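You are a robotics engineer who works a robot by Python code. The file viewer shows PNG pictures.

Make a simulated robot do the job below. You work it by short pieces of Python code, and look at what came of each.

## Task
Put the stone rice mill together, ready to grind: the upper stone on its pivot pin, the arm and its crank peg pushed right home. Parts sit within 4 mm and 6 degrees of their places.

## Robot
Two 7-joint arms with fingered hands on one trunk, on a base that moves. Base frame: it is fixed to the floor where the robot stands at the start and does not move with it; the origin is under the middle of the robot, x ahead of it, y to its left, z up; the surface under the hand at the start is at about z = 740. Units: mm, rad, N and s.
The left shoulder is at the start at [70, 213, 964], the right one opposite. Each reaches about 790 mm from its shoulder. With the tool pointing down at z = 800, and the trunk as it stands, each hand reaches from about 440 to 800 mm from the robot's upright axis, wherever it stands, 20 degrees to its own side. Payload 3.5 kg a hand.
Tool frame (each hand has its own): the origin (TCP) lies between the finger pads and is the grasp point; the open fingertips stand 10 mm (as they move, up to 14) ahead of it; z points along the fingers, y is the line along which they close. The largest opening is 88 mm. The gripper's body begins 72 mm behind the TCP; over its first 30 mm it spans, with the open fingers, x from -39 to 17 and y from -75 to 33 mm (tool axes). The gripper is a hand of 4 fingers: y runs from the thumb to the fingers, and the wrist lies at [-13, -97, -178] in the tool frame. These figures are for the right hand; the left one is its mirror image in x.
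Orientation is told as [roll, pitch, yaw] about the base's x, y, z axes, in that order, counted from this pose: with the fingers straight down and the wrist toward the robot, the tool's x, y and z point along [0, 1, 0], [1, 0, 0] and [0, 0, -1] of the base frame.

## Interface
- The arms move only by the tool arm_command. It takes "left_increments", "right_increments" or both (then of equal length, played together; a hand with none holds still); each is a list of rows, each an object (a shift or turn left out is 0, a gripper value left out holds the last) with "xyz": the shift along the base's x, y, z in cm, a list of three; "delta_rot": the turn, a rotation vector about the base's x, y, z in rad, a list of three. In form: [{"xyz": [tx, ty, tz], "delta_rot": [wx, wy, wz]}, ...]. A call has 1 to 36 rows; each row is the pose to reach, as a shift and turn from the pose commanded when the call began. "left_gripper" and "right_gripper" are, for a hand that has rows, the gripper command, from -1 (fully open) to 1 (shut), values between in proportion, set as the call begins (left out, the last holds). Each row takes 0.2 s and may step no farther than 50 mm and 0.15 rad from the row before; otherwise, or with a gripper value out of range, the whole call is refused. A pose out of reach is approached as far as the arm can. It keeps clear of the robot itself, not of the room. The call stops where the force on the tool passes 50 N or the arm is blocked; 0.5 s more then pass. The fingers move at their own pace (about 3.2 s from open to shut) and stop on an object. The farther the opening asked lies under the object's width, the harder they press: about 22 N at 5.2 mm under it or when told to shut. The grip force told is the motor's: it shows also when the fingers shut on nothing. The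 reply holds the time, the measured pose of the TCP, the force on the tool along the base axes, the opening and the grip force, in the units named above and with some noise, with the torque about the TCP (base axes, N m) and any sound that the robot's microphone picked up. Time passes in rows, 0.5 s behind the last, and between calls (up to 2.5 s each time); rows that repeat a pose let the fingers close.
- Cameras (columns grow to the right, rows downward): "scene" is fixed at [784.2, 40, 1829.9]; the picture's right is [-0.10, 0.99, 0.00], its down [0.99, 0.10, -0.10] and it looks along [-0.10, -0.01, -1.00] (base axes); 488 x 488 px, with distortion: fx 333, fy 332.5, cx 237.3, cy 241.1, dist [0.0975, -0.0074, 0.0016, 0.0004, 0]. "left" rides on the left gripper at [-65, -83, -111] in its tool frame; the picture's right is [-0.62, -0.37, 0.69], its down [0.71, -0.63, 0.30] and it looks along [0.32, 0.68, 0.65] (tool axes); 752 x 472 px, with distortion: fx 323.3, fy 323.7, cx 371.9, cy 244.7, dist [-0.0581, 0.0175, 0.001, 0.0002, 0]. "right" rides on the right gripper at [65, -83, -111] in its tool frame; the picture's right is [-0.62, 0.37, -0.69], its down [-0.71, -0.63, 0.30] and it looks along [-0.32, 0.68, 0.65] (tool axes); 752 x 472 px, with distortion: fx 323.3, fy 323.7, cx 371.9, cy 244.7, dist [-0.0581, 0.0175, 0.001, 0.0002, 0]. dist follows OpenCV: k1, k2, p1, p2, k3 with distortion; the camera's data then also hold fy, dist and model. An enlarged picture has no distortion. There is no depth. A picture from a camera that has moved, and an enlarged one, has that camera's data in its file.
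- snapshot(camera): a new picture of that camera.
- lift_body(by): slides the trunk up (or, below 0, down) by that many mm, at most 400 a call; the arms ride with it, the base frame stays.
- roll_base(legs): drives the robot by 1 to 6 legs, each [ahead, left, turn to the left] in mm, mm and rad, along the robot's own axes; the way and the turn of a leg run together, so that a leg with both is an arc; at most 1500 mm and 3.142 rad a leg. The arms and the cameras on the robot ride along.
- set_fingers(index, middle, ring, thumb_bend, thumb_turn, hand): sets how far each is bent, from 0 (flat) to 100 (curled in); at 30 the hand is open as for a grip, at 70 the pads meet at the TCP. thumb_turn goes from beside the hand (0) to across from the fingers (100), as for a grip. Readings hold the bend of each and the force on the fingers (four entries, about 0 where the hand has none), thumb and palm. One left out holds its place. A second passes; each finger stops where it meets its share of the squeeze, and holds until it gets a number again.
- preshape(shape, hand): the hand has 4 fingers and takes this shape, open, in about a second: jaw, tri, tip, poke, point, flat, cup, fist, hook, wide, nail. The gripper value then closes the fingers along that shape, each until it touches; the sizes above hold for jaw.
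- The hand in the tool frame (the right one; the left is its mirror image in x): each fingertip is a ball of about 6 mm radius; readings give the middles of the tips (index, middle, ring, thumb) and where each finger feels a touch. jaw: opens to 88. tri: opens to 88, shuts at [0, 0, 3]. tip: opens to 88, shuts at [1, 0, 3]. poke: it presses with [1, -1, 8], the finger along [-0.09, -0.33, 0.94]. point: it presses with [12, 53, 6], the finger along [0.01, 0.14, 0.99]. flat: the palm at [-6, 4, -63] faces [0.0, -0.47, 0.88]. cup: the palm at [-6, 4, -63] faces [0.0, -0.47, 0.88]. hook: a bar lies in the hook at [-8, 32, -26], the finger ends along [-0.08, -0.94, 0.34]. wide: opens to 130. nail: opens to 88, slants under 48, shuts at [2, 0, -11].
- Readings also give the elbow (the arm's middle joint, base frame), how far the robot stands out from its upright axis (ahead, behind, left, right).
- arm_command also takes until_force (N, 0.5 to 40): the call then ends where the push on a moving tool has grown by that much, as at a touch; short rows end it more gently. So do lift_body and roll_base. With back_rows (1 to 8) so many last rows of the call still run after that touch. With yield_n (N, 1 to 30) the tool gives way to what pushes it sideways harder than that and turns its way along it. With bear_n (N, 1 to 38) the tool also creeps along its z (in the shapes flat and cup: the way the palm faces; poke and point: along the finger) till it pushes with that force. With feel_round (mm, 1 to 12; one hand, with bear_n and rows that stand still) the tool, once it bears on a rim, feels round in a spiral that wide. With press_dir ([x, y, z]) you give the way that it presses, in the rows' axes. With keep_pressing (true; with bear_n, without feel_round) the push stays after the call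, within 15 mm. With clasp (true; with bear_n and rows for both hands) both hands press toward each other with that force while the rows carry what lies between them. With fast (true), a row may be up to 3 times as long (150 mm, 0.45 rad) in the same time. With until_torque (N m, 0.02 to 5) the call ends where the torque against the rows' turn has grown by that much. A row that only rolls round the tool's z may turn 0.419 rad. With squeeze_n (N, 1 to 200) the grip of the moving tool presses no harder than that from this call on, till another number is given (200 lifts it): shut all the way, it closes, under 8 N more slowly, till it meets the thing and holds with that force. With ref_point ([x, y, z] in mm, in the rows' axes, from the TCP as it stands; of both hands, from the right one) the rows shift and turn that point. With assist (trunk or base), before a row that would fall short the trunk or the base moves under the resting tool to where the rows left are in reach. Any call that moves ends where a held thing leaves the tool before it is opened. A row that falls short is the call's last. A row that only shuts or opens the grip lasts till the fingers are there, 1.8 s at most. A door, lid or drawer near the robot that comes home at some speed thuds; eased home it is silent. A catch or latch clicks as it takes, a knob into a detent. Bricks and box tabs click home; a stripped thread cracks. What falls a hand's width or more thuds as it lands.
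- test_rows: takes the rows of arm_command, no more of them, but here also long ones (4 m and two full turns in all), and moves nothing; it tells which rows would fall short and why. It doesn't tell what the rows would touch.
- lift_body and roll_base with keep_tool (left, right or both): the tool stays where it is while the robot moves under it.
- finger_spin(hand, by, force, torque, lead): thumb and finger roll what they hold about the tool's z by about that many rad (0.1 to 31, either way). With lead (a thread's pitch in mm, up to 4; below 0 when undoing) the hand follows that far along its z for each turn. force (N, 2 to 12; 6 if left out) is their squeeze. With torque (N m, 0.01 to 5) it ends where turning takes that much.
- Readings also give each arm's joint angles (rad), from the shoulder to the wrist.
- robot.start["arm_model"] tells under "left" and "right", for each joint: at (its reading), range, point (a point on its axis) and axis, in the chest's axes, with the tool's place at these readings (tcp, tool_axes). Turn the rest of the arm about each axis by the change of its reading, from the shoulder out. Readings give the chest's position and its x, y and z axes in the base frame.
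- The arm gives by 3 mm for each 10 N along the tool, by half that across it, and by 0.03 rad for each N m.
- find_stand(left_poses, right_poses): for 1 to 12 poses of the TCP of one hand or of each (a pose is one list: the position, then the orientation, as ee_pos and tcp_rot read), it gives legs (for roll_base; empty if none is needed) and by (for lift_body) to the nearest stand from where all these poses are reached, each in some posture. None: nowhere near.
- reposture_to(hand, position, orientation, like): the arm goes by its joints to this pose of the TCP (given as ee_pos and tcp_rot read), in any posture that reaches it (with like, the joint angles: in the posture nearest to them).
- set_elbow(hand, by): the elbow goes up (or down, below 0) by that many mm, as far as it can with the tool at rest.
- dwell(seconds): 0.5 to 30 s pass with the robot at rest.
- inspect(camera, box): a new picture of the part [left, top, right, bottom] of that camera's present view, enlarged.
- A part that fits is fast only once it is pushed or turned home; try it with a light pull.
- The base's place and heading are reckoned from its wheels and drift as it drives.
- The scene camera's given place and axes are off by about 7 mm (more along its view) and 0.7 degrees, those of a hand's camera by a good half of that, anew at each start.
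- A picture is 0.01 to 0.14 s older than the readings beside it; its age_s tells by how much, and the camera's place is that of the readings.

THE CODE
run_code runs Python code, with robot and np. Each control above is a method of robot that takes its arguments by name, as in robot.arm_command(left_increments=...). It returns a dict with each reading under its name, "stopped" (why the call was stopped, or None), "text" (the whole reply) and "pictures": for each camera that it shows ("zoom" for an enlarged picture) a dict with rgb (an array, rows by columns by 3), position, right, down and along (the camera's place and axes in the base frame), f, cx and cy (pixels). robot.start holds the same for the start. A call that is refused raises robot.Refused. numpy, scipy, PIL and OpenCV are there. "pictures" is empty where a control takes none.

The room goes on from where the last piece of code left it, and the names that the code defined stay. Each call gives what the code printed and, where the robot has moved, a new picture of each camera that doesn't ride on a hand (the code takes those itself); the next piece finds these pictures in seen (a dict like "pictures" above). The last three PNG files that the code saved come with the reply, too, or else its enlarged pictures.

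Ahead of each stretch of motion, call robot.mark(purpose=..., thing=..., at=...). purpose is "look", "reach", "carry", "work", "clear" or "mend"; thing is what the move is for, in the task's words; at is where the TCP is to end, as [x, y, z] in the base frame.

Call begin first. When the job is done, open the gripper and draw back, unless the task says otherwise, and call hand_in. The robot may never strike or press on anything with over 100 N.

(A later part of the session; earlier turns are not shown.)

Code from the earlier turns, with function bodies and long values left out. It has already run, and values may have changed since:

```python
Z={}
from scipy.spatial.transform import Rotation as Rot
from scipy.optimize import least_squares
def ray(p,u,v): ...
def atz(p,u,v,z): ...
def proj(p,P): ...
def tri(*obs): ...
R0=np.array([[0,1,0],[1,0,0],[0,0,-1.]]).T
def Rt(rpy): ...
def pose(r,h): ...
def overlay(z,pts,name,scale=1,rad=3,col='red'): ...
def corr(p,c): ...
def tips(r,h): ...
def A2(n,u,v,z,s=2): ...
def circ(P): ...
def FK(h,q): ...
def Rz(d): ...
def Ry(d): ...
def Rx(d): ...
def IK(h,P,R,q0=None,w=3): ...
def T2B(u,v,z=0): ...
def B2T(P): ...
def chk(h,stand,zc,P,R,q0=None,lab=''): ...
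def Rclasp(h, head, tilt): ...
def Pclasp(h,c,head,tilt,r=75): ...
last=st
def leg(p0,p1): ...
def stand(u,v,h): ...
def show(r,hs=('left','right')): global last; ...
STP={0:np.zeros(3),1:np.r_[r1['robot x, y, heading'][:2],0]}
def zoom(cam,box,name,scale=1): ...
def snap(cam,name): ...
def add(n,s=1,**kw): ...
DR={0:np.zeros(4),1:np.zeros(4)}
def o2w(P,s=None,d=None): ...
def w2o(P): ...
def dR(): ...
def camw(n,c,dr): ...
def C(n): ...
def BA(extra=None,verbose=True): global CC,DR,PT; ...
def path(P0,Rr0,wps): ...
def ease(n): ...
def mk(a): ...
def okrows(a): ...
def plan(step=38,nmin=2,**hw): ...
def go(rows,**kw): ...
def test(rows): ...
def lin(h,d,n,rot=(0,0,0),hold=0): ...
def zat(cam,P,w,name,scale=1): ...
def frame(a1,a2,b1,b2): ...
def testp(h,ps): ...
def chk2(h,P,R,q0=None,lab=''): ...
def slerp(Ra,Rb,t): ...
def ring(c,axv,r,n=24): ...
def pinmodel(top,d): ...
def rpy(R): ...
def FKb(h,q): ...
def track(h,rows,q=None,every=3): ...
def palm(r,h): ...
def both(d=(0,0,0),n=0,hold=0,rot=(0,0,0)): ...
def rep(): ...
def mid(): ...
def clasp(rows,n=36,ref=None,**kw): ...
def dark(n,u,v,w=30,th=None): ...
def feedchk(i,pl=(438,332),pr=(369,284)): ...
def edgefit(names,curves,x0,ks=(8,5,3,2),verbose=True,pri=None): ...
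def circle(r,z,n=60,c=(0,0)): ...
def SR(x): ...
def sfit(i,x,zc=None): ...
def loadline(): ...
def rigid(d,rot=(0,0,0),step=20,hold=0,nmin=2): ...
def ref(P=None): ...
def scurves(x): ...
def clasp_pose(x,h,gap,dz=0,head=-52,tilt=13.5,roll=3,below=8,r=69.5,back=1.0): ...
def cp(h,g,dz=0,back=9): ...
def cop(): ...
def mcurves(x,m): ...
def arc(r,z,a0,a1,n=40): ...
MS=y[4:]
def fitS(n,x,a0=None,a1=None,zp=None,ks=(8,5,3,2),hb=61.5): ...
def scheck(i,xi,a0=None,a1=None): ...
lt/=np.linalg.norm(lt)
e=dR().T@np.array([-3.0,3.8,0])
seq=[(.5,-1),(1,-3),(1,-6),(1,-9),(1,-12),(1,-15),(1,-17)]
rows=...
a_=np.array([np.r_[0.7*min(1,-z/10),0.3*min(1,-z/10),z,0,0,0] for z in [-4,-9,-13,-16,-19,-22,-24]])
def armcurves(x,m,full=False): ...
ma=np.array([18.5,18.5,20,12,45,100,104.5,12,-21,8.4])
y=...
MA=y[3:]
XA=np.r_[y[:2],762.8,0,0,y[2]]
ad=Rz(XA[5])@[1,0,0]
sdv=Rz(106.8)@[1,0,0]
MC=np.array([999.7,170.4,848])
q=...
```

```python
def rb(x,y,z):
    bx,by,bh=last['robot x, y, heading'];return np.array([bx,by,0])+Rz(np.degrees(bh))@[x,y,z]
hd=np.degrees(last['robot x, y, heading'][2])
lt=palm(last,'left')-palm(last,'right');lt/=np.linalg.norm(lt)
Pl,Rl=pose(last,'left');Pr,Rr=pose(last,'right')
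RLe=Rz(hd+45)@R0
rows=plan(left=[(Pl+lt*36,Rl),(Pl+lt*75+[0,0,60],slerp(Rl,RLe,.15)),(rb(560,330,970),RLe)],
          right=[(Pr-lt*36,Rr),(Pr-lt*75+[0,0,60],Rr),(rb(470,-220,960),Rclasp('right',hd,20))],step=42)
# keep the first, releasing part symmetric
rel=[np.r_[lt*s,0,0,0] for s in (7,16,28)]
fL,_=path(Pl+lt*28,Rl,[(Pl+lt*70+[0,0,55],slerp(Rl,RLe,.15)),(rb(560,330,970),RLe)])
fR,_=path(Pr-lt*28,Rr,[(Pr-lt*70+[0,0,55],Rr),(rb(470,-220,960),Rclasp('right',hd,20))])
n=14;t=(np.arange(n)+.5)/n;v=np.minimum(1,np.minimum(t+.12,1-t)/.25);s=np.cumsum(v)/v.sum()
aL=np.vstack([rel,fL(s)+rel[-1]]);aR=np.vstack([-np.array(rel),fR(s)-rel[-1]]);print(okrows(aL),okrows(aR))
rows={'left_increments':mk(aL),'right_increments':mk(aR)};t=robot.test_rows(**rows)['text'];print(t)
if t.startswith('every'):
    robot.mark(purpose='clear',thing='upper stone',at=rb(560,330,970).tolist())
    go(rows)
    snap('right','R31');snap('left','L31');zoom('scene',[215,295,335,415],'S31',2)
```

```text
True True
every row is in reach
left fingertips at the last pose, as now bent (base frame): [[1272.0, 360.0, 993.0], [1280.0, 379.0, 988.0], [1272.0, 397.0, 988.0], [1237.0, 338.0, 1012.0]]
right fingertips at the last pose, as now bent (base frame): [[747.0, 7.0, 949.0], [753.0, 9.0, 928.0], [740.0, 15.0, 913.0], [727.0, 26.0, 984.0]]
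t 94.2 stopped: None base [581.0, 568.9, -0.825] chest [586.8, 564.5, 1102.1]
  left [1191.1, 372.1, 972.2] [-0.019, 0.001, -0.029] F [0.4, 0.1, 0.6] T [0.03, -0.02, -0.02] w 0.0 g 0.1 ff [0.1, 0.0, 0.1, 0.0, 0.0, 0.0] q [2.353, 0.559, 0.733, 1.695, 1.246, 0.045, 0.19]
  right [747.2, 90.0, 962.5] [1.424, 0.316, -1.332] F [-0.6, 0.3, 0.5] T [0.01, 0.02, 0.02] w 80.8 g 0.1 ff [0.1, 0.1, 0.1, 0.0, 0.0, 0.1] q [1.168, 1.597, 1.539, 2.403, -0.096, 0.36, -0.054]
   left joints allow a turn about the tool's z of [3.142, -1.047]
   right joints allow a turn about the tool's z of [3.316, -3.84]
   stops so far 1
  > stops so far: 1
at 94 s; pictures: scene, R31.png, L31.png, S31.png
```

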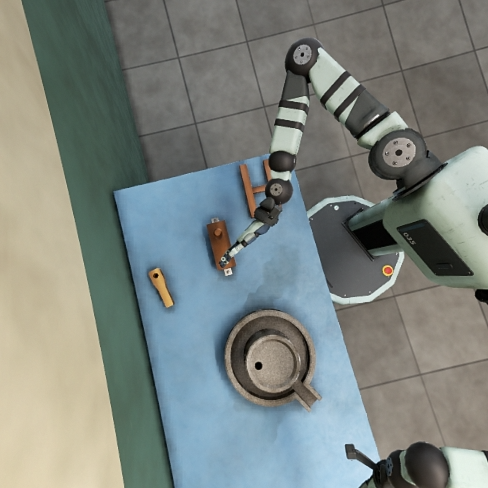

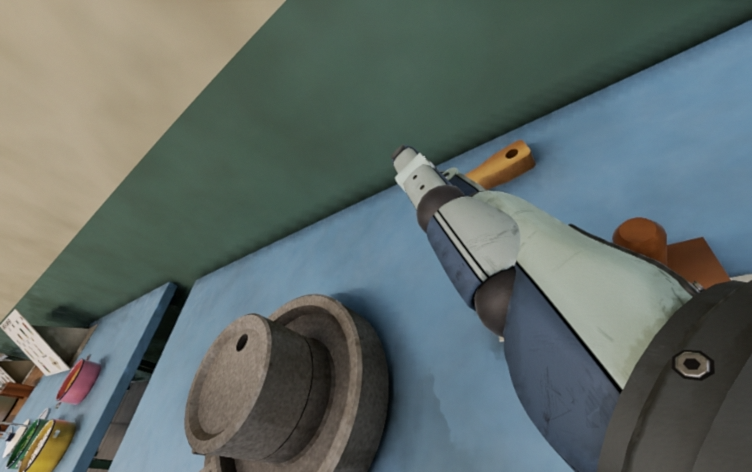

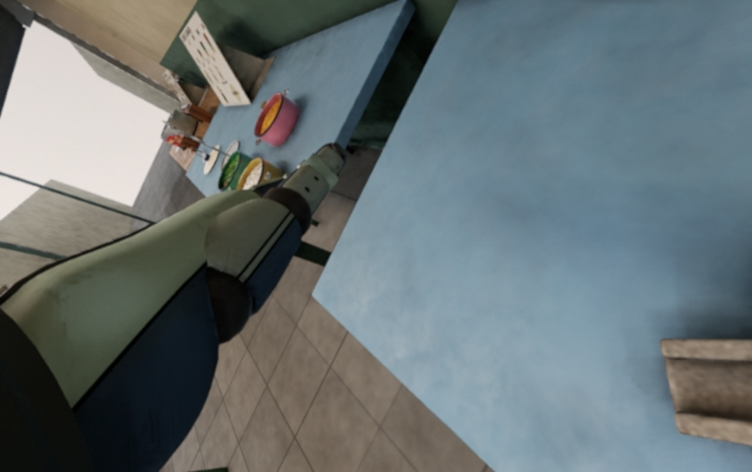

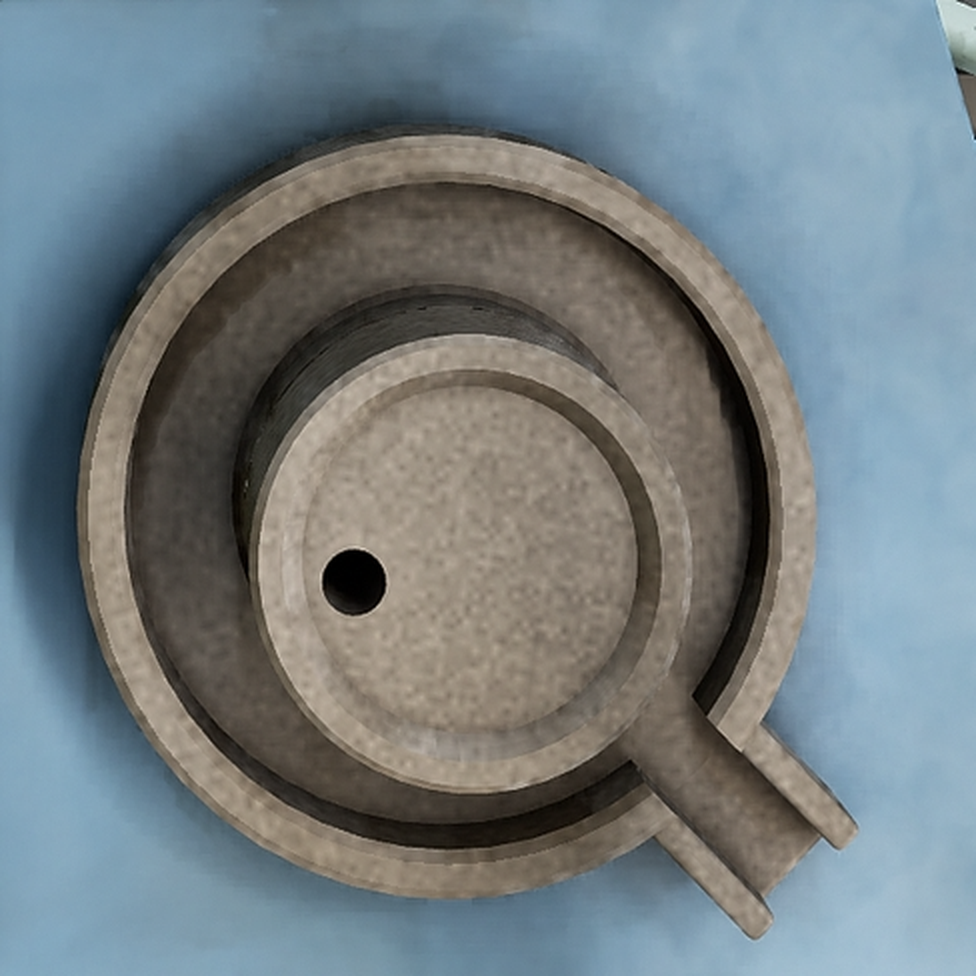

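```python
zoom('right',[150,290,440,472],'Rmill31',1.5)
zat('scene',[1000,170,875],60,'S31b');XS=edgefit(['S31b'],lambda x:mcurves(x,MS),[999.3,170.3,877,0,0,106.8],ks=(5,3,2,2))
robot.mark(purpose='reach',thing='arm',at=[796,-203,754])
r=robot.roll_base(legs=[[0,0,-1.11]]);show(r)
CUR=3;STP[3]=np.r_[r['robot x, y, heading'][:2],0];DR[3]=DR[1].copy()
r=robot.preshape(shape='jaw',hand='left');show(r,['left']);r32=last
snap('left','L32');print({k:proj(C('L32'),PT[k])[0].round() for k in PT})
snap('right','R32');
```

```text
[999.34 170.42 876.55  -0.03  -0.39 106.79] 332 med 0.01
t 97.3 stopped: None base [585.1, 565.4, -1.92] chest [582.9, 564.2, 1103.2]
  left [685.8, -62.2, 971.2] [-0.017, 0.0, -1.127] F [-0.4, -0.6, -0.2] T [-0.03, 0.02, 0.01] w 0.0 g 0.0 ff [0.0, 0.0, 0.0, 0.0, 0.1, 0.0] q [2.353, 0.557, 0.733, 1.695, 1.246, 0.045, 0.19]
  right [233.0, 205.1, 961.1] [1.423, 0.317, -2.428] F [-0.1, 0.8, 0.1] T [-0.01, -0.01, -0.02] w 80.8 g 0.0 ff [0.0, 0.0, 0.0, 0.0, 0.1, 0.1] q [1.168, 1.597, 1.538, 2.403, -0.098, 0.358, -0.058]
   stops so far 1
  > stops so far: 1
t 98.2 stopped: None base [585.1, 565.4, -1.919] chest [583.3, 564.1, 1103.2]
  left [687.1, -61.8, 972.7] [-0.019, 0.003, -1.125] F [-0.2, 0.7, 0.4] T [-0.01, 0.0, 0.01] w 84.1 g 0.0 ff [0.0, 0.0, 0.1, 0.1, 0.0, 0.0] q [2.353, 0.559, 0.733, 1.696, 1.246, 0.045, 0.19]
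   stops so far 1
  > stops so far: 1
{'rNR': array([617., 331.]), 'rNL': array([691., 411.]), 'rFL': array([500., 497.]), 'rFR': array([465., 422.]), 'screw': array([670., 362.]), 'peg': array([565., 401.]), 'pin': array([511., 440.]), 'bhole': array([279., 635.]), 'feed': array([23825.,  9370.]), 'ahole': array([417., 255.]), 'foot': array([690., 409.]), 'tabL': array([697., 370.]), 'tabR': array([669., 342.]), 'tcR': array([582.,  49.]), 'tcL': array([-28683230., -11873893.]), 'sT0': array([2792., 2461.]), 'sT1': array([9228., 8320.]), 'sB0': array([1965., 1652.]), 'sB1': array([4749., 4103.]), 'pin2': array([255., 649.]), 'feed2': array([265., 784.]), 'screw2': array([488., 457.])}
at 98 s; pictures: scene, S31b.png, L32.png, R32.png
```

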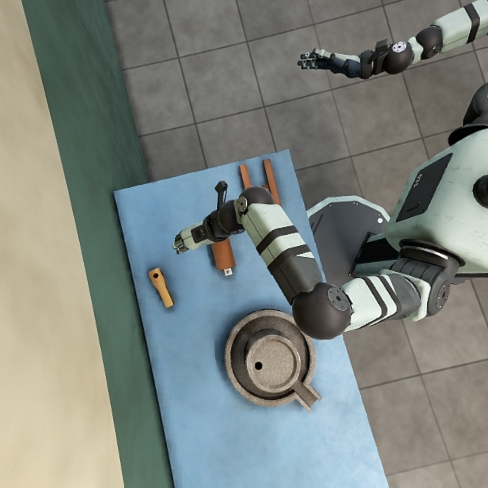

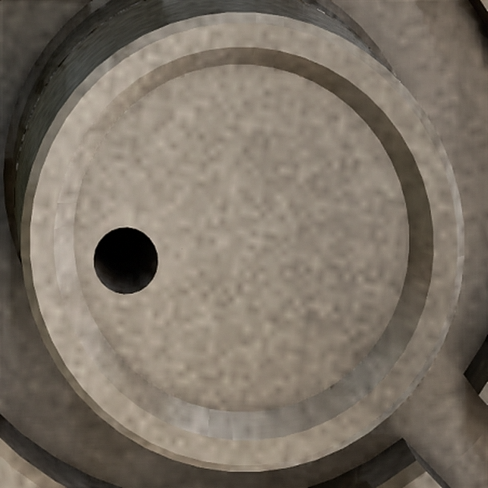

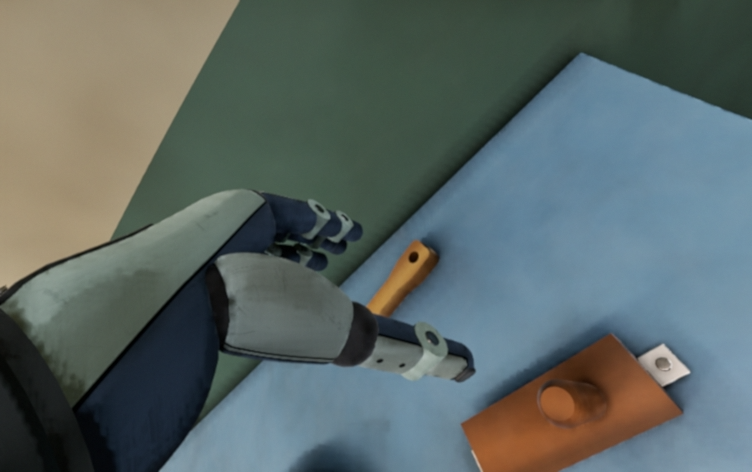

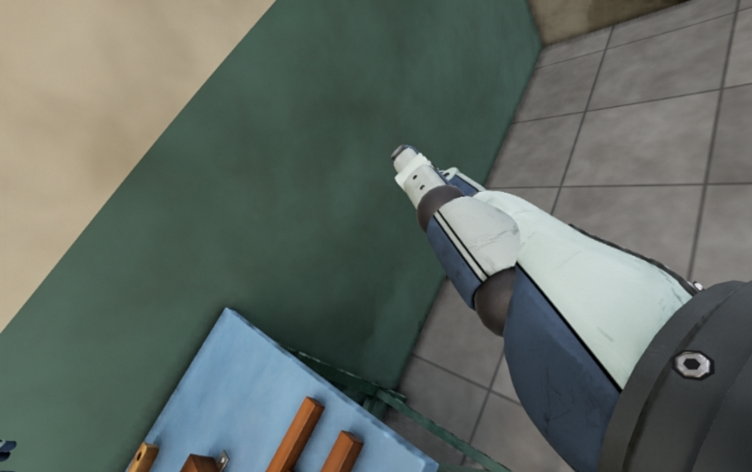

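```python
LO={}
def loc(n=None,s=1,**kw):
    o=LO.setdefault(CUR,[])
    for k,(u,v) in kw.items(): o.append((n,(u+.5)/s-.5,(v+.5)/s-.5,k))
    def f(d):
        dr=dict(DR);dr[CUR]=d
        return np.r_[np.concatenate([(proj(camw(n,CC,dr),PT[k])[0]-[u,v])*323/Z[n]['f'] for n,u,v,k in o]),d/[15,15,1,10]]
    r=least_squares(f,DR[CUR]);DR[CUR]=r.x;print('drift',r.x,r.fun[:-4].round(1))
PT['ahole']=XA[:3].copy()
loc('L32',rNR=(611,333),rNL=(684,412),rFR=(461,424),screw=(663,364),peg=(558,403),ahole=dark('L32',413,257,10)[:2],tcR=(581,52))
Ra=dR().T@Rz(XA[5]-90)@R0
Ga=w2o(XA[:3]-ad*2);Ga[2]=754.3;print(Ga)
P0,Rn=pose(last,'left')
rows=plan(left=[(Ga*[.75,.75,0]+P0*[.25,.25,0]+[0,0,865],Ra),(Ga+[0,0,36],Ra)],step=42);test(rows)
t=testp('left',[(Ga+[0,0,36],Ra),(Ga,Ra)])
if t['text'].startswith('every'):
    go(rows,left_gripper=-0.35,squeeze_n=200)
    print(last['left_fingertips'])
    zat('left',XA[:3]+ad*20,300,'La33')
    xa=edgefit(['La33'],lambda y:armcurves(np.r_[y[:2],762.8,0,0,y[2]],MA),[*XA[:2],XA[5]],ks=(10,6,3,2))
    overlay(C('La33'),np.vstack(armcurves(XA,MA)+[o2w(tips(last,'left'))]),'La33',1.5,1.5)
    zat('scene',XA[:3],60,'Sa33');overlay(C('Sa33'),o2w(tips(last,'left')),'Sa33',1.5,2)
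```

```text
drift [-3.901 -1.953  0.406 -1.978] [ 0.4  0.2 -0.4  1.1 -0.1 -1.   0.9 -0.1 -0.3  0.2  0.9 -1.  -1.7 -0.3]
[ 801.324 -203.038  754.3  ]
9 every row is in reach
left fingertips at the last pose, as now bent (base frame): [[825.0, -250.0, 788.0], [839.0, -245.0, 786.0], [851.0, -238.0, 790.0], [772.0, -171.0, 785.0]]
every row is in reach
t 100.5 stopped: None base [585.1, 565.4, -1.919] chest [583.1, 564.1, 1103.8]
  left [802.9, -205.4, 789.6] [0.002, -0.003, -1.012] F [-0.3, 0.4, 0.5] T [-0.01, 0.01, -0.01] w 60.4 g 0.1 ff [0.0, 0.1, 0.0, 0.0, 0.0, 0.0] q [1.67, 0.459, 0.524, 0.702, 0.745, -0.131, -0.117]
   left joints allow a turn about the tool's z of [1.222, -0.175]
   stops so far 1
  > stops so far: 1
[[-5.0, 36.1, 3.2], [9.1, 35.9, 2.5], [22.5, 36.1, 0.4], [0.4, -36.4, 3.1]]
[ 797.02 -203.88   32.12] 80 med 0.46
at 100 s; pictures: scene, La33.png, Sa33.png
```

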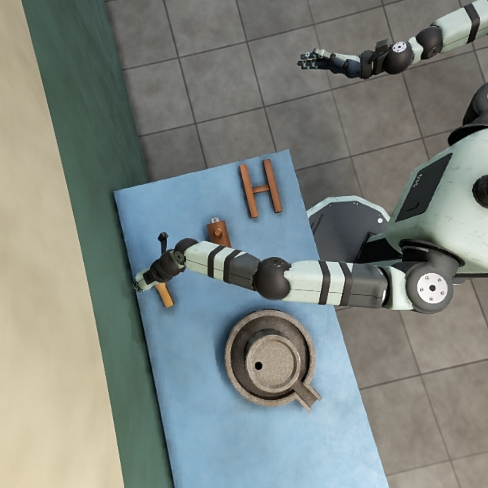

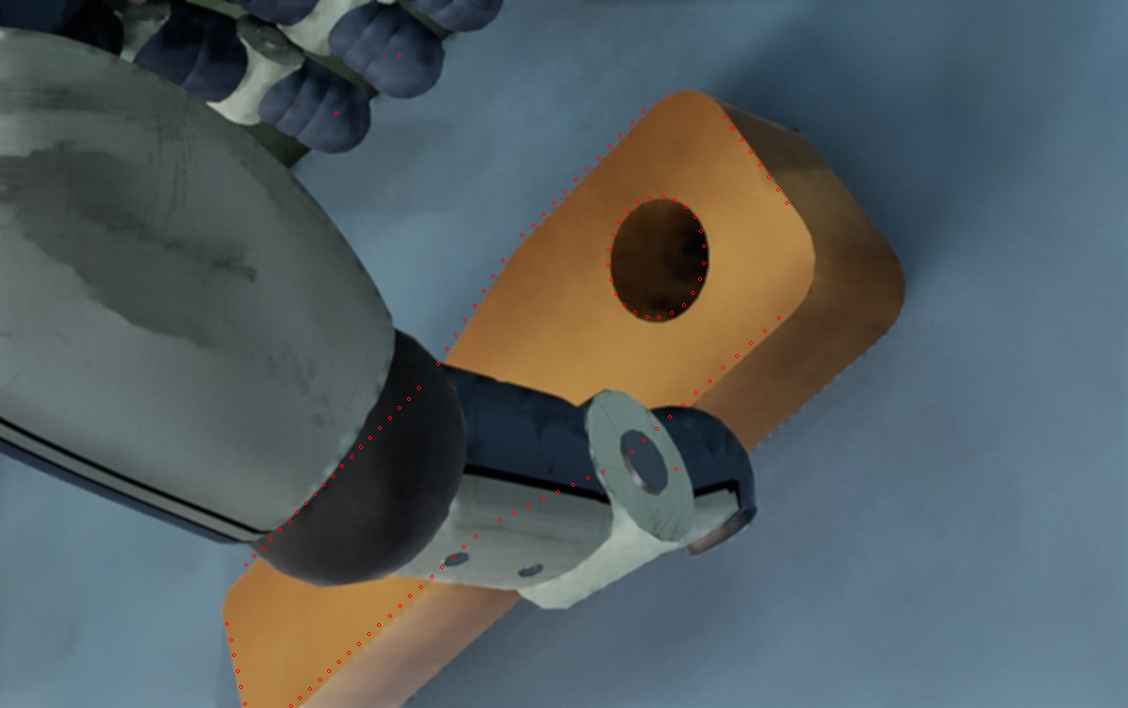

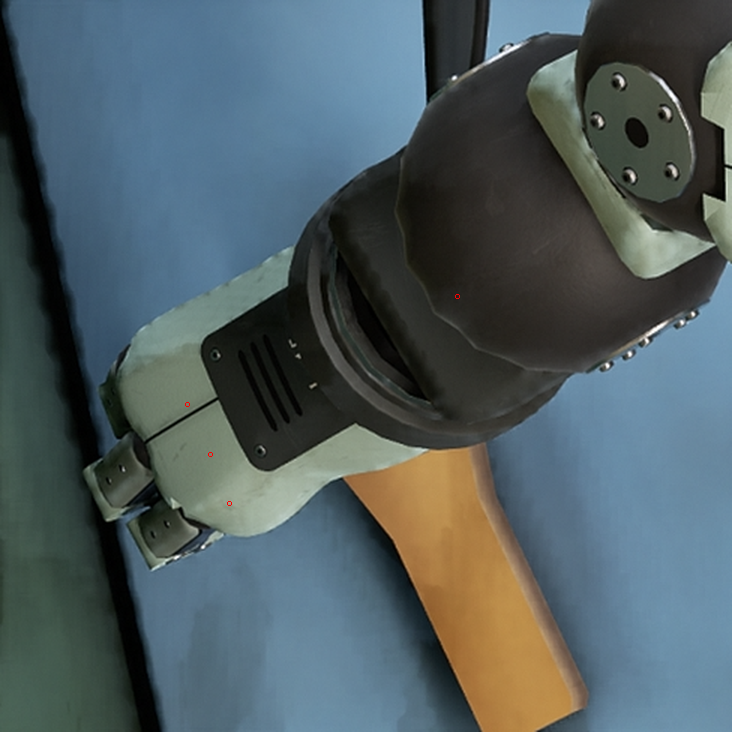

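```python
Ga=w2o(np.r_[xa[:2],0]-ad*2.5);Ga[2]=754.3
go(plan(left=[(Ga,Ra)],step=16));print(Ga)
r=go(lin('left',[0,0,0],0,hold=1),left_gripper=1.0);print(r['left_fingertips'],r['left_bend'])
def inhand(x):
    P,R=pose(last,'left');Rr=R.T@dR().T@SR(x);p=R.T@(w2o(x[:3])-P);print('in hand',p.round(1),'axis',Rr[:,0],'up',Rr[:,2]);return p,Rr
zat('left',XA[:3]+ad*20,300,'La34')
xa=edgefit(['La34'],lambda y:armcurves(np.r_[y[:2],762.8,0,0,y[2]],MA),[*XA[:2],XA[5]],ks=(12,8,4,2))
overlay(C('La34'),np.vstack(armcurves(np.r_[xa[:2],762.8,0,0,xa[2]],MA)+[o2w(tips(last,'left'))]),'La34',1.5,1.5)
zat('scene',XA[:3]+ad*40,60,'Sa34');overlay(C('Sa34'),np.vstack(armcurves(XA,MA)),'Sa34',1.5,1.5);
```

```text
t 101.5 stopped: None base [585.1, 565.4, -1.919] chest [583.1, 564.0, 1103.8]
  left [799.3, -200.7, 754.1] [0.002, -0.003, -1.012] F [0.1, 0.4, -0.1] T [-0.01, 0.0, -0.01] w 60.4 g 0.0 ff [0.0, 0.0, 0.0, 0.1, 0.0, 0.0] q [1.567, 0.429, 0.522, 0.627, 0.696, -0.131, -0.087]
   left joints allow a turn about the tool's z of [1.047, -0.175]
   stops so far 1
  > stops so far: 1
[ 800.317 -202.827  754.3  ]
t 103.6 stopped: None base [585.1, 565.4, -1.919] chest [583.1, 564.0, 1103.8]
  left [799.6, -200.8, 754.3] [0.002, -0.005, -1.012] F [0.7, 0.3, -0.1] T [-0.02, -0.02, 0.04] w 26.2 g 21.8 ff [12.2, 6.9, 3.4, 0.0, 22.1, 0.0] q [1.569, 0.429, 0.522, 0.627, 0.696, -0.129, -0.087]
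   left_mean force [0.04, -0.14, -0.13]
   left_touch [[-4.2, 15.8, 3.5], [8.3, 15.0, 3.4], [22.1, 14.6, 0.6], [-2.8, -20.2, 2.8]]
   right_mean force [-0.15, -0.01, -0.11]
   left joints allow a turn about the tool's z of [1.047, -0.175]
   stops so far 1
  > stops so far: 1
[[-4.8, 19.0, 3.2], [9.5, 18.4, 3.4], [23.0, 16.3, -0.3], [-2.3, -24.2, 2.9]] [58.0, 59.0, 60.0, 55.0, 99.0]
[ 796.25 -202.87   29.28] 27 med 0.92
at 104 s; pictures: scene, La34.png, Sa34.png
```

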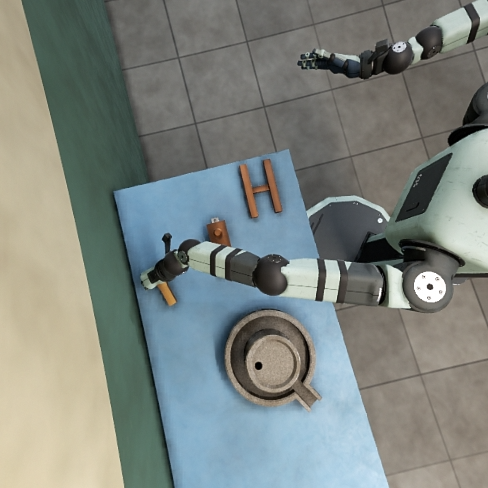

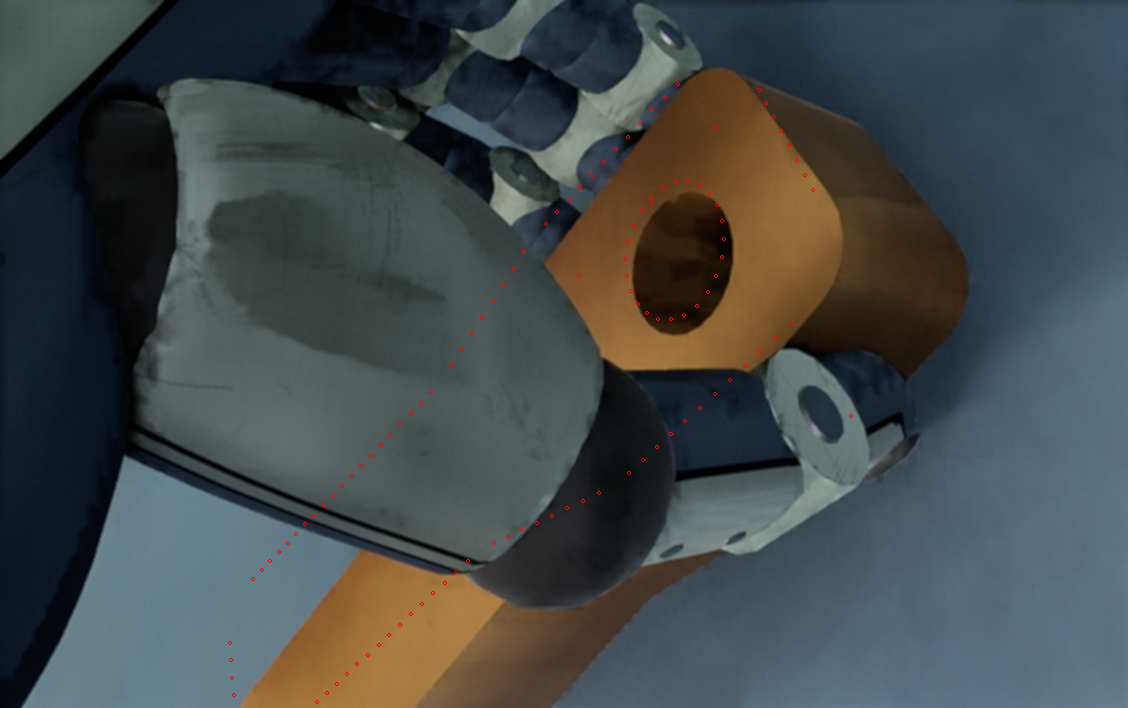

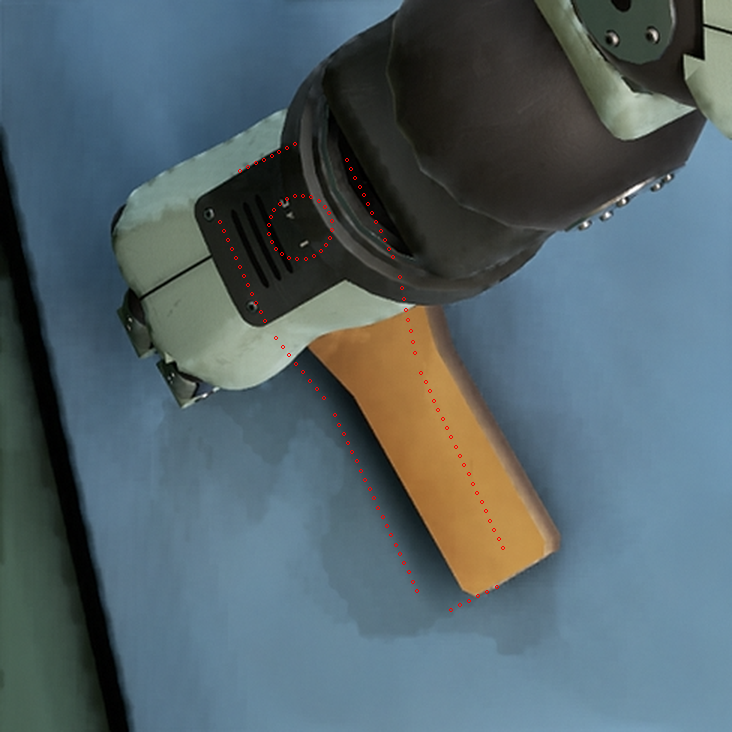

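```python
f3=lambda y:armcurves(np.r_[y[:2],762.8,0,0,y[2]],MA)
xa1=edgefit(['Sa34'],f3,[795,-200,36.3],ks=(6,4,2));xa2=edgefit(['La34'],f3,[795.3,-200.7,36.3],ks=(8,5,3,2))
pA,RA=inhand(np.r_[xa2[:2],762.8,0,0,xa2[2]])
SOCKZ=875.3-26.6
def armpose(rt,z=None):
    # tool pose with the arm's tip rt from the mill's axis
    sd=Rz(XS[5])@[1,0,0];Rw=dR().T@Rz(XS[5]+180);R=Rw@RA.T
    hole=w2o(np.r_[XS[:2],(z or SOCKZ)+12]+sd*(rt+105.5));return hole-R@pA,R
P0,Rn=pose(last,'left');P1,R1=armpose(75+25)
print(P1,rpy(R1))
rows=plan(left=[(P0+[0,10,60],Rn),(np.array([835,20,925]),slerp(Rn,R1,.4)),(np.array([885,300,915]),slerp(Rn,R1,.9)),(P1,R1)],step=45);test(rows)
testp('left',[(P0+[0,10,60],Rn),(np.array([835,20,925]),slerp(Rn,R1,.4)),(np.array([885,300,915]),slerp(Rn,R1,.9)),(P1,R1),armpose(30)]);
```

```text
[ 795.49 -202.15   36.06] 94 med 0.08
[ 794.95 -201.16   36.6 ] 70 med 0.36
in hand [ 1.7 -1.3 -8.1] axis [ 0.997 -0.082  0.002] up [ 0.002  0.005 -1.   ]
[942.608 371.225 852.2  ] [ 0.002 -0.005 -2.928]
28 every row is in reach
left fingertips at the last pose, as now bent (base frame): [[923.0, 371.0, 849.0], [927.0, 359.0, 849.0], [931.0, 345.0, 852.0], [965.0, 378.0, 849.0]]
every row is in reach
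at 104 s; pictures: scene
```

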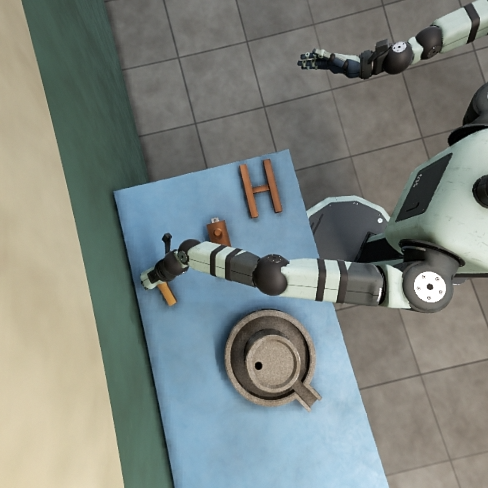

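```python
rows=plan(left=[(P0+[0,10,60],Rn),(np.array([825,20,925]),slerp(Rn,R1,.42)),(np.array([905,340,908]),slerp(Rn,R1,.95)),(P1,R1)],step=45);test(rows)
mn=1e9
for rw in rows['left_increments']:
    P=P0+10*np.array(rw['xyz']);R=Rot.from_rotvec(rw['delta_rot']).as_matrix()@Rn
    for c in [(105,12,-24),(105,-12,-24),(50,12,-24)]:
        q=o2w(P+R@(pA+RA@c));mn=min(mn,max(np.linalg.norm(q[:2]-XS[:2])-75,q[2]-876))
print('clear',mn)
assert mn>15
robot.mark(purpose='carry',thing='arm',at=armpose(39)[0].tolist())
go(rows);print(P1,last['left_elbow'])
def armx():
    P,R=pose(last,'left');Rw=dR()@R@RA;yaw=np.degrees(np.arctan2(Rw[1,0],Rw[0,0]));tv=np.degrees(Rot.from_matrix(Rw@Rz(yaw).T).as_rotvec())
    return np.r_[o2w(P+R@pA),tv[:2],yaw]
def sockcurves(y,w=12.25):
    # y: mill x,y, socket z, yaw
    R=Rz(y[3]);t=np.linspace(-w,w,12)[1:-1];o=np.ones(10);r=np.sqrt(75**2-t**2);r0=np.sqrt(75**2-w**2)
    return [c@R.T+y[:3] for c in [np.c_[r,t,o*w],np.c_[r,t,-o*w],np.c_[o*r0,o*w,t],np.c_[o*r0,-o*w,t]]]
ys=np.r_[XS[:2],SOCKZ,XS[5]];sk=ys[:3]+Rz(XS[5])@[75,0,0]
snap('left','L35')
zat('left',sk,200,'La35');overlay(C('La35'),np.vstack(armcurves(armx(),MA)+sockcurves(ys)),'La35',1.5,1.5)
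zat('scene',sk+sdv*20,80,'Sa35');overlay(C('Sa35'),np.vstack(armcurves(armx(),MA)+sockcurves(ys)),'Sa35',2,1.5);
```

```text
28 every row is in reach
left fingertips at the last pose, as now bent (base frame): [[923.0, 371.0, 849.0], [927.0, 359.0, 849.0], [931.0, 345.0, 852.0], [965.0, 378.0, 849.0]]
clear 14.333200613752894
Traceback (most recent call last):
  File "code64", line 9, in <module>
    assert mn>15
           ^^^^^
AssertionError
at 104 s; pictures: scene
```

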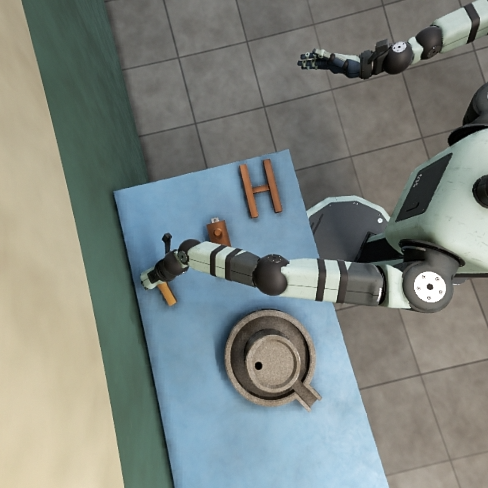

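```python
rows=plan(left=[(P0+[0,10,60],Rn),(np.array([825,20,930]),slerp(Rn,R1,.42)),(np.array([905,345,918]),slerp(Rn,R1,.95)),(P1,R1)],step=45);test(rows)
robot.mark(purpose='carry',thing='arm',at=armpose(39)[0].tolist())
go(rows);print(P1,last['left_elbow'])
def armx():
    P,R=pose(last,'left');Rw=dR()@R@RA;yaw=np.degrees(np.arctan2(Rw[1,0],Rw[0,0]));tv=np.degrees(Rot.from_matrix(Rw@Rz(yaw).T).as_rotvec())
    return np.r_[o2w(P+R@pA),tv[:2],yaw]
def sockcurves(y,w=12.25):
    R=Rz(y[3]);t=np.linspace(-w,w,12)[1:-1];o=np.ones(10);r=np.sqrt(75**2-t**2);r0=np.sqrt(75**2-w**2)
    return [c@R.T+y[:3] for c in [np.c_[r,t,o*w],np.c_[r,t,-o*w],np.c_[o*r0,o*w,t],np.c_[o*r0,-o*w,t]]]
ys=np.r_[XS[:2],SOCKZ,XS[5]];sk=ys[:3]+Rz(XS[5])@[75,0,0]
snap('left','L35')
zat('left',sk,200,'La35');overlay(C('La35'),np.vstack(armcurves(armx(),MA)+sockcurves(ys)),'La35',1.5,1.5)
zat('scene',sk+sdv*20,80,'Sa35');overlay(C('Sa35'),np.vstack(armcurves(armx(),MA)+sockcurves(ys)),'Sa35',2,1.5);
```

```text
28 left hand would fall short: row 19, 21, 22, 23, 24, 25, 26, 27, 28 (row 19: joint 4, 5 at its end (1 is at the shoulder); short by 20.0 mm and 0.052 rad; another posture of the arm reaches the last pose; with assist the robot looks for a place from which the rows are in reach)
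left fingertips at the last pose, as now bent (base frame): [[923.0, 371.0, 849.0], [927.0, 359.0, 849.0], [931.0, 345.0, 852.0], [965.0, 378.0, 849.0]]
t 108.0 stopped: None base [585.1, 565.4, -1.919] chest [585.4, 565.2, 1103.4]
  left [862.4, 229.5, 925.2] [-0.007, 0.001, -2.472] F [0.4, 0.3, -0.5] T [0.02, 0.01, 0.0] w 25.0 g 21.9 ff [11.9, 7.4, 4.5, 0.1, 23.6, 0.0] q [1.979, 2.274, 1.791, 2.51, 1.457, -0.454, -1.751]
   left_touch [[-5.1, 14.4, 4.0], [9.3, 15.1, 3.1], [22.8, 14.8, 0.0], [0.1, -21.6, 3.0]]
   left hand out of reach, approached as far as the arm can row 19 (row 19: joint 4, 5 at its end (1 is at the shoulder); short by 28.0 mm and 0.087 rad)
   left joints allow a turn about the tool's z of [1.222, 0.0]
   stops so far 1
  > stops so far: 1
[942.608 371.225 852.2  ] [1043.3, 493.1, 1042.2]
at 108 s; pictures: scene, L35.png, La35.png, Sa35.png
```

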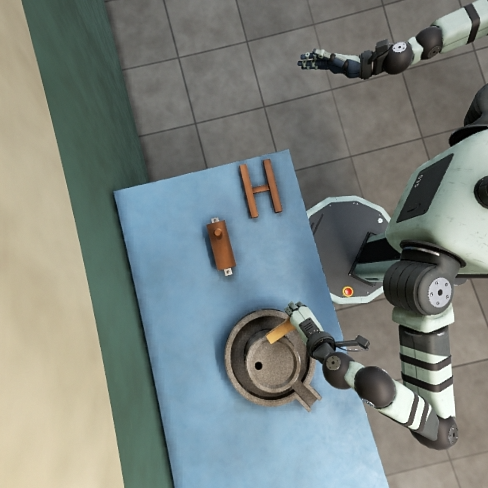

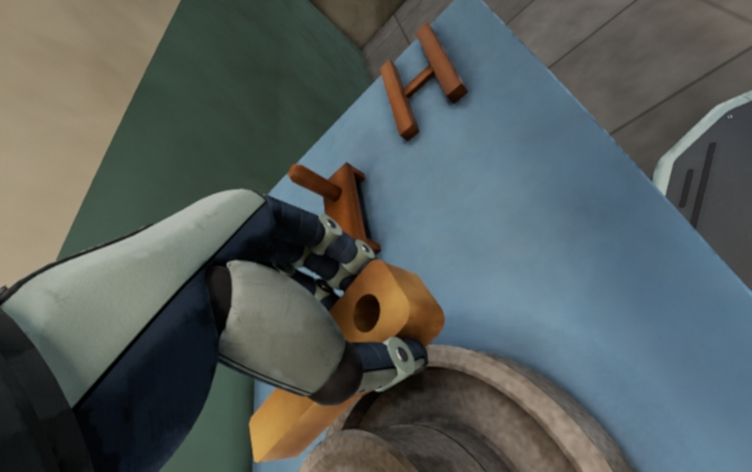

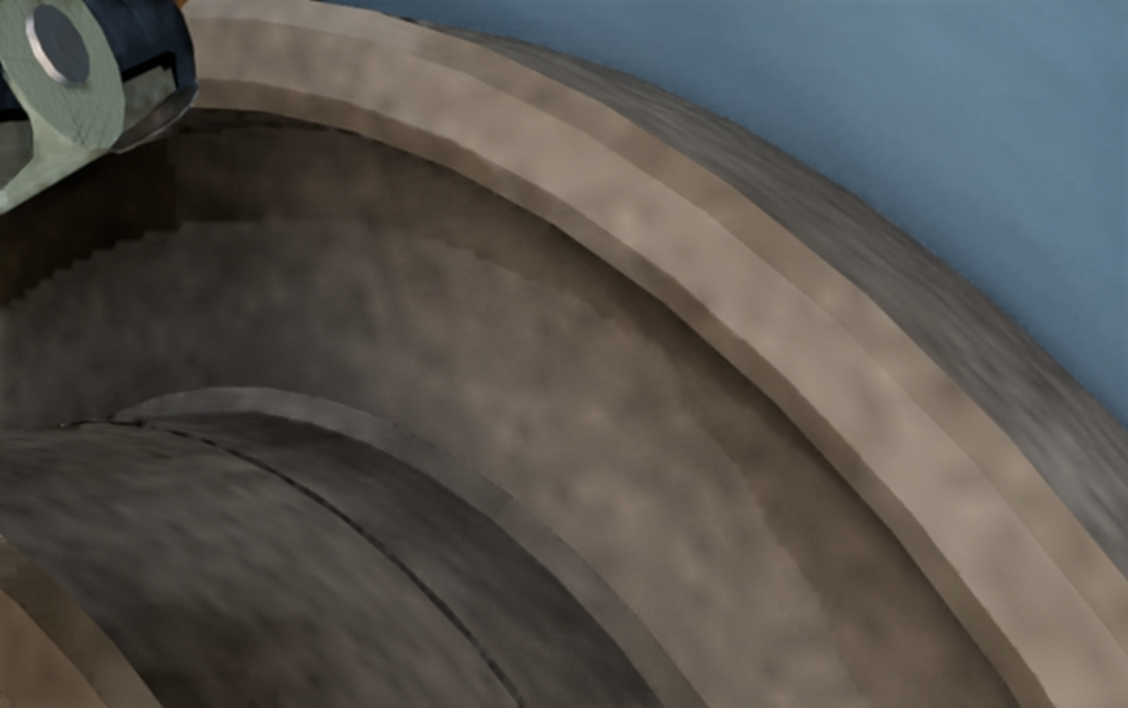

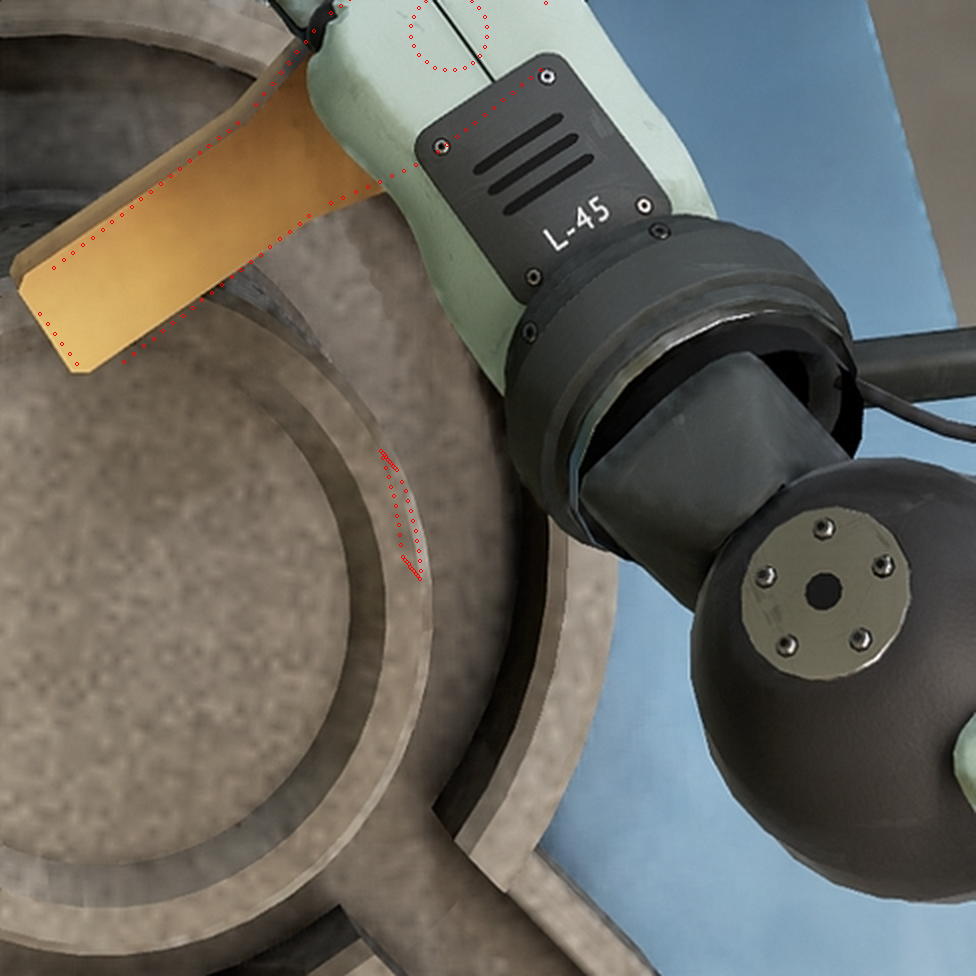

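```python
r=robot.lift_body(by=140,keep_tool='left');show(r,['left']);print(r['left_elbow'])
P0,Rn=pose(last,'left')
rows=plan(left=[(np.array([915,352,915]),slerp(Rn,R1,.9)),(P1,R1)],step=35)
t=robot.test_rows(**rows)['text'];print(t)
t2=testp('left',[(np.array([915,352,915]),slerp(Rn,R1,.9)),(P1,R1),armpose(30)])['text']
if t.startswith('every') and t2.startswith('every'):
    go(rows);print(P1,last['left_elbow'])
    snap('left','L36')
    zat('left',sk,240,'La36');overlay(C('La36'),np.vstack(armcurves(armx(),MA)+sockcurves(ys)),'La36',1.5,1.5)
    zat('scene',sk+sdv*20,80,'Sa36');overlay(C('Sa36'),np.vstack(armcurves(armx(),MA)+sockcurves(ys)),'Sa36',2,1.5);
```

```text
t 110.7 stopped: None base [585.1, 565.4, -1.919] chest [584.3, 566.2, 1242.3]
  left [862.3, 230.0, 925.2] [-0.008, -0.001, -2.469] F [0.5, -0.6, -0.2] T [-0.01, 0.01, 0.0] w 25.0 g 22.0 ff [12.3, 6.9, 3.6, 0.0, 22.8, 0.0] q [2.061, 2.449, 1.126, 2.346, 1.218, -0.028, -2.192]
   left_touch [[-4.7, 15.1, 3.2], [9.4, 14.5, 3.6], [21.4, 13.4, -0.2], [-0.7, -20.6, 3.3]]
   stops so far 1
  > stops so far: 1
[1019.4, 525.5, 1132.8]
every row is in reach
left fingertips at the last pose, as now bent (base frame): [[923.0, 372.0, 850.0], [926.0, 358.0, 850.0], [929.0, 344.0, 853.0], [965.0, 376.0, 850.0]]
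every row is in reach
t 113.4 stopped: None base [585.1, 565.4, -1.919] chest [583.8, 566.8, 1244.0]
  left [942.4, 370.3, 854.0] [0.002, -0.005, -2.931] F [-0.2, 0.2, -1.0] T [0.05, 0.03, 0.02] w 25.3 g 22.4 ff [12.3, 7.0, 3.6, 0.0, 22.9, 0.1] q [1.248, 2.307, 0.874, 2.039, 0.538, -0.48, -3.004]
   left_touch [[-4.9, 15.9, 2.3], [9.5, 14.7, 3.9], [21.9, 14.0, 0.3], [-0.8, -21.1, 2.4]]
   left joints allow a turn about the tool's z of [0.175, -2.269]
   stops so far 1
  > stops so far: 1
[942.608 371.225 852.2  ] [1039.0, 515.9, 1283.6]
at 113 s; pictures: scene, L36.png, La36.png, Sa36.png
```

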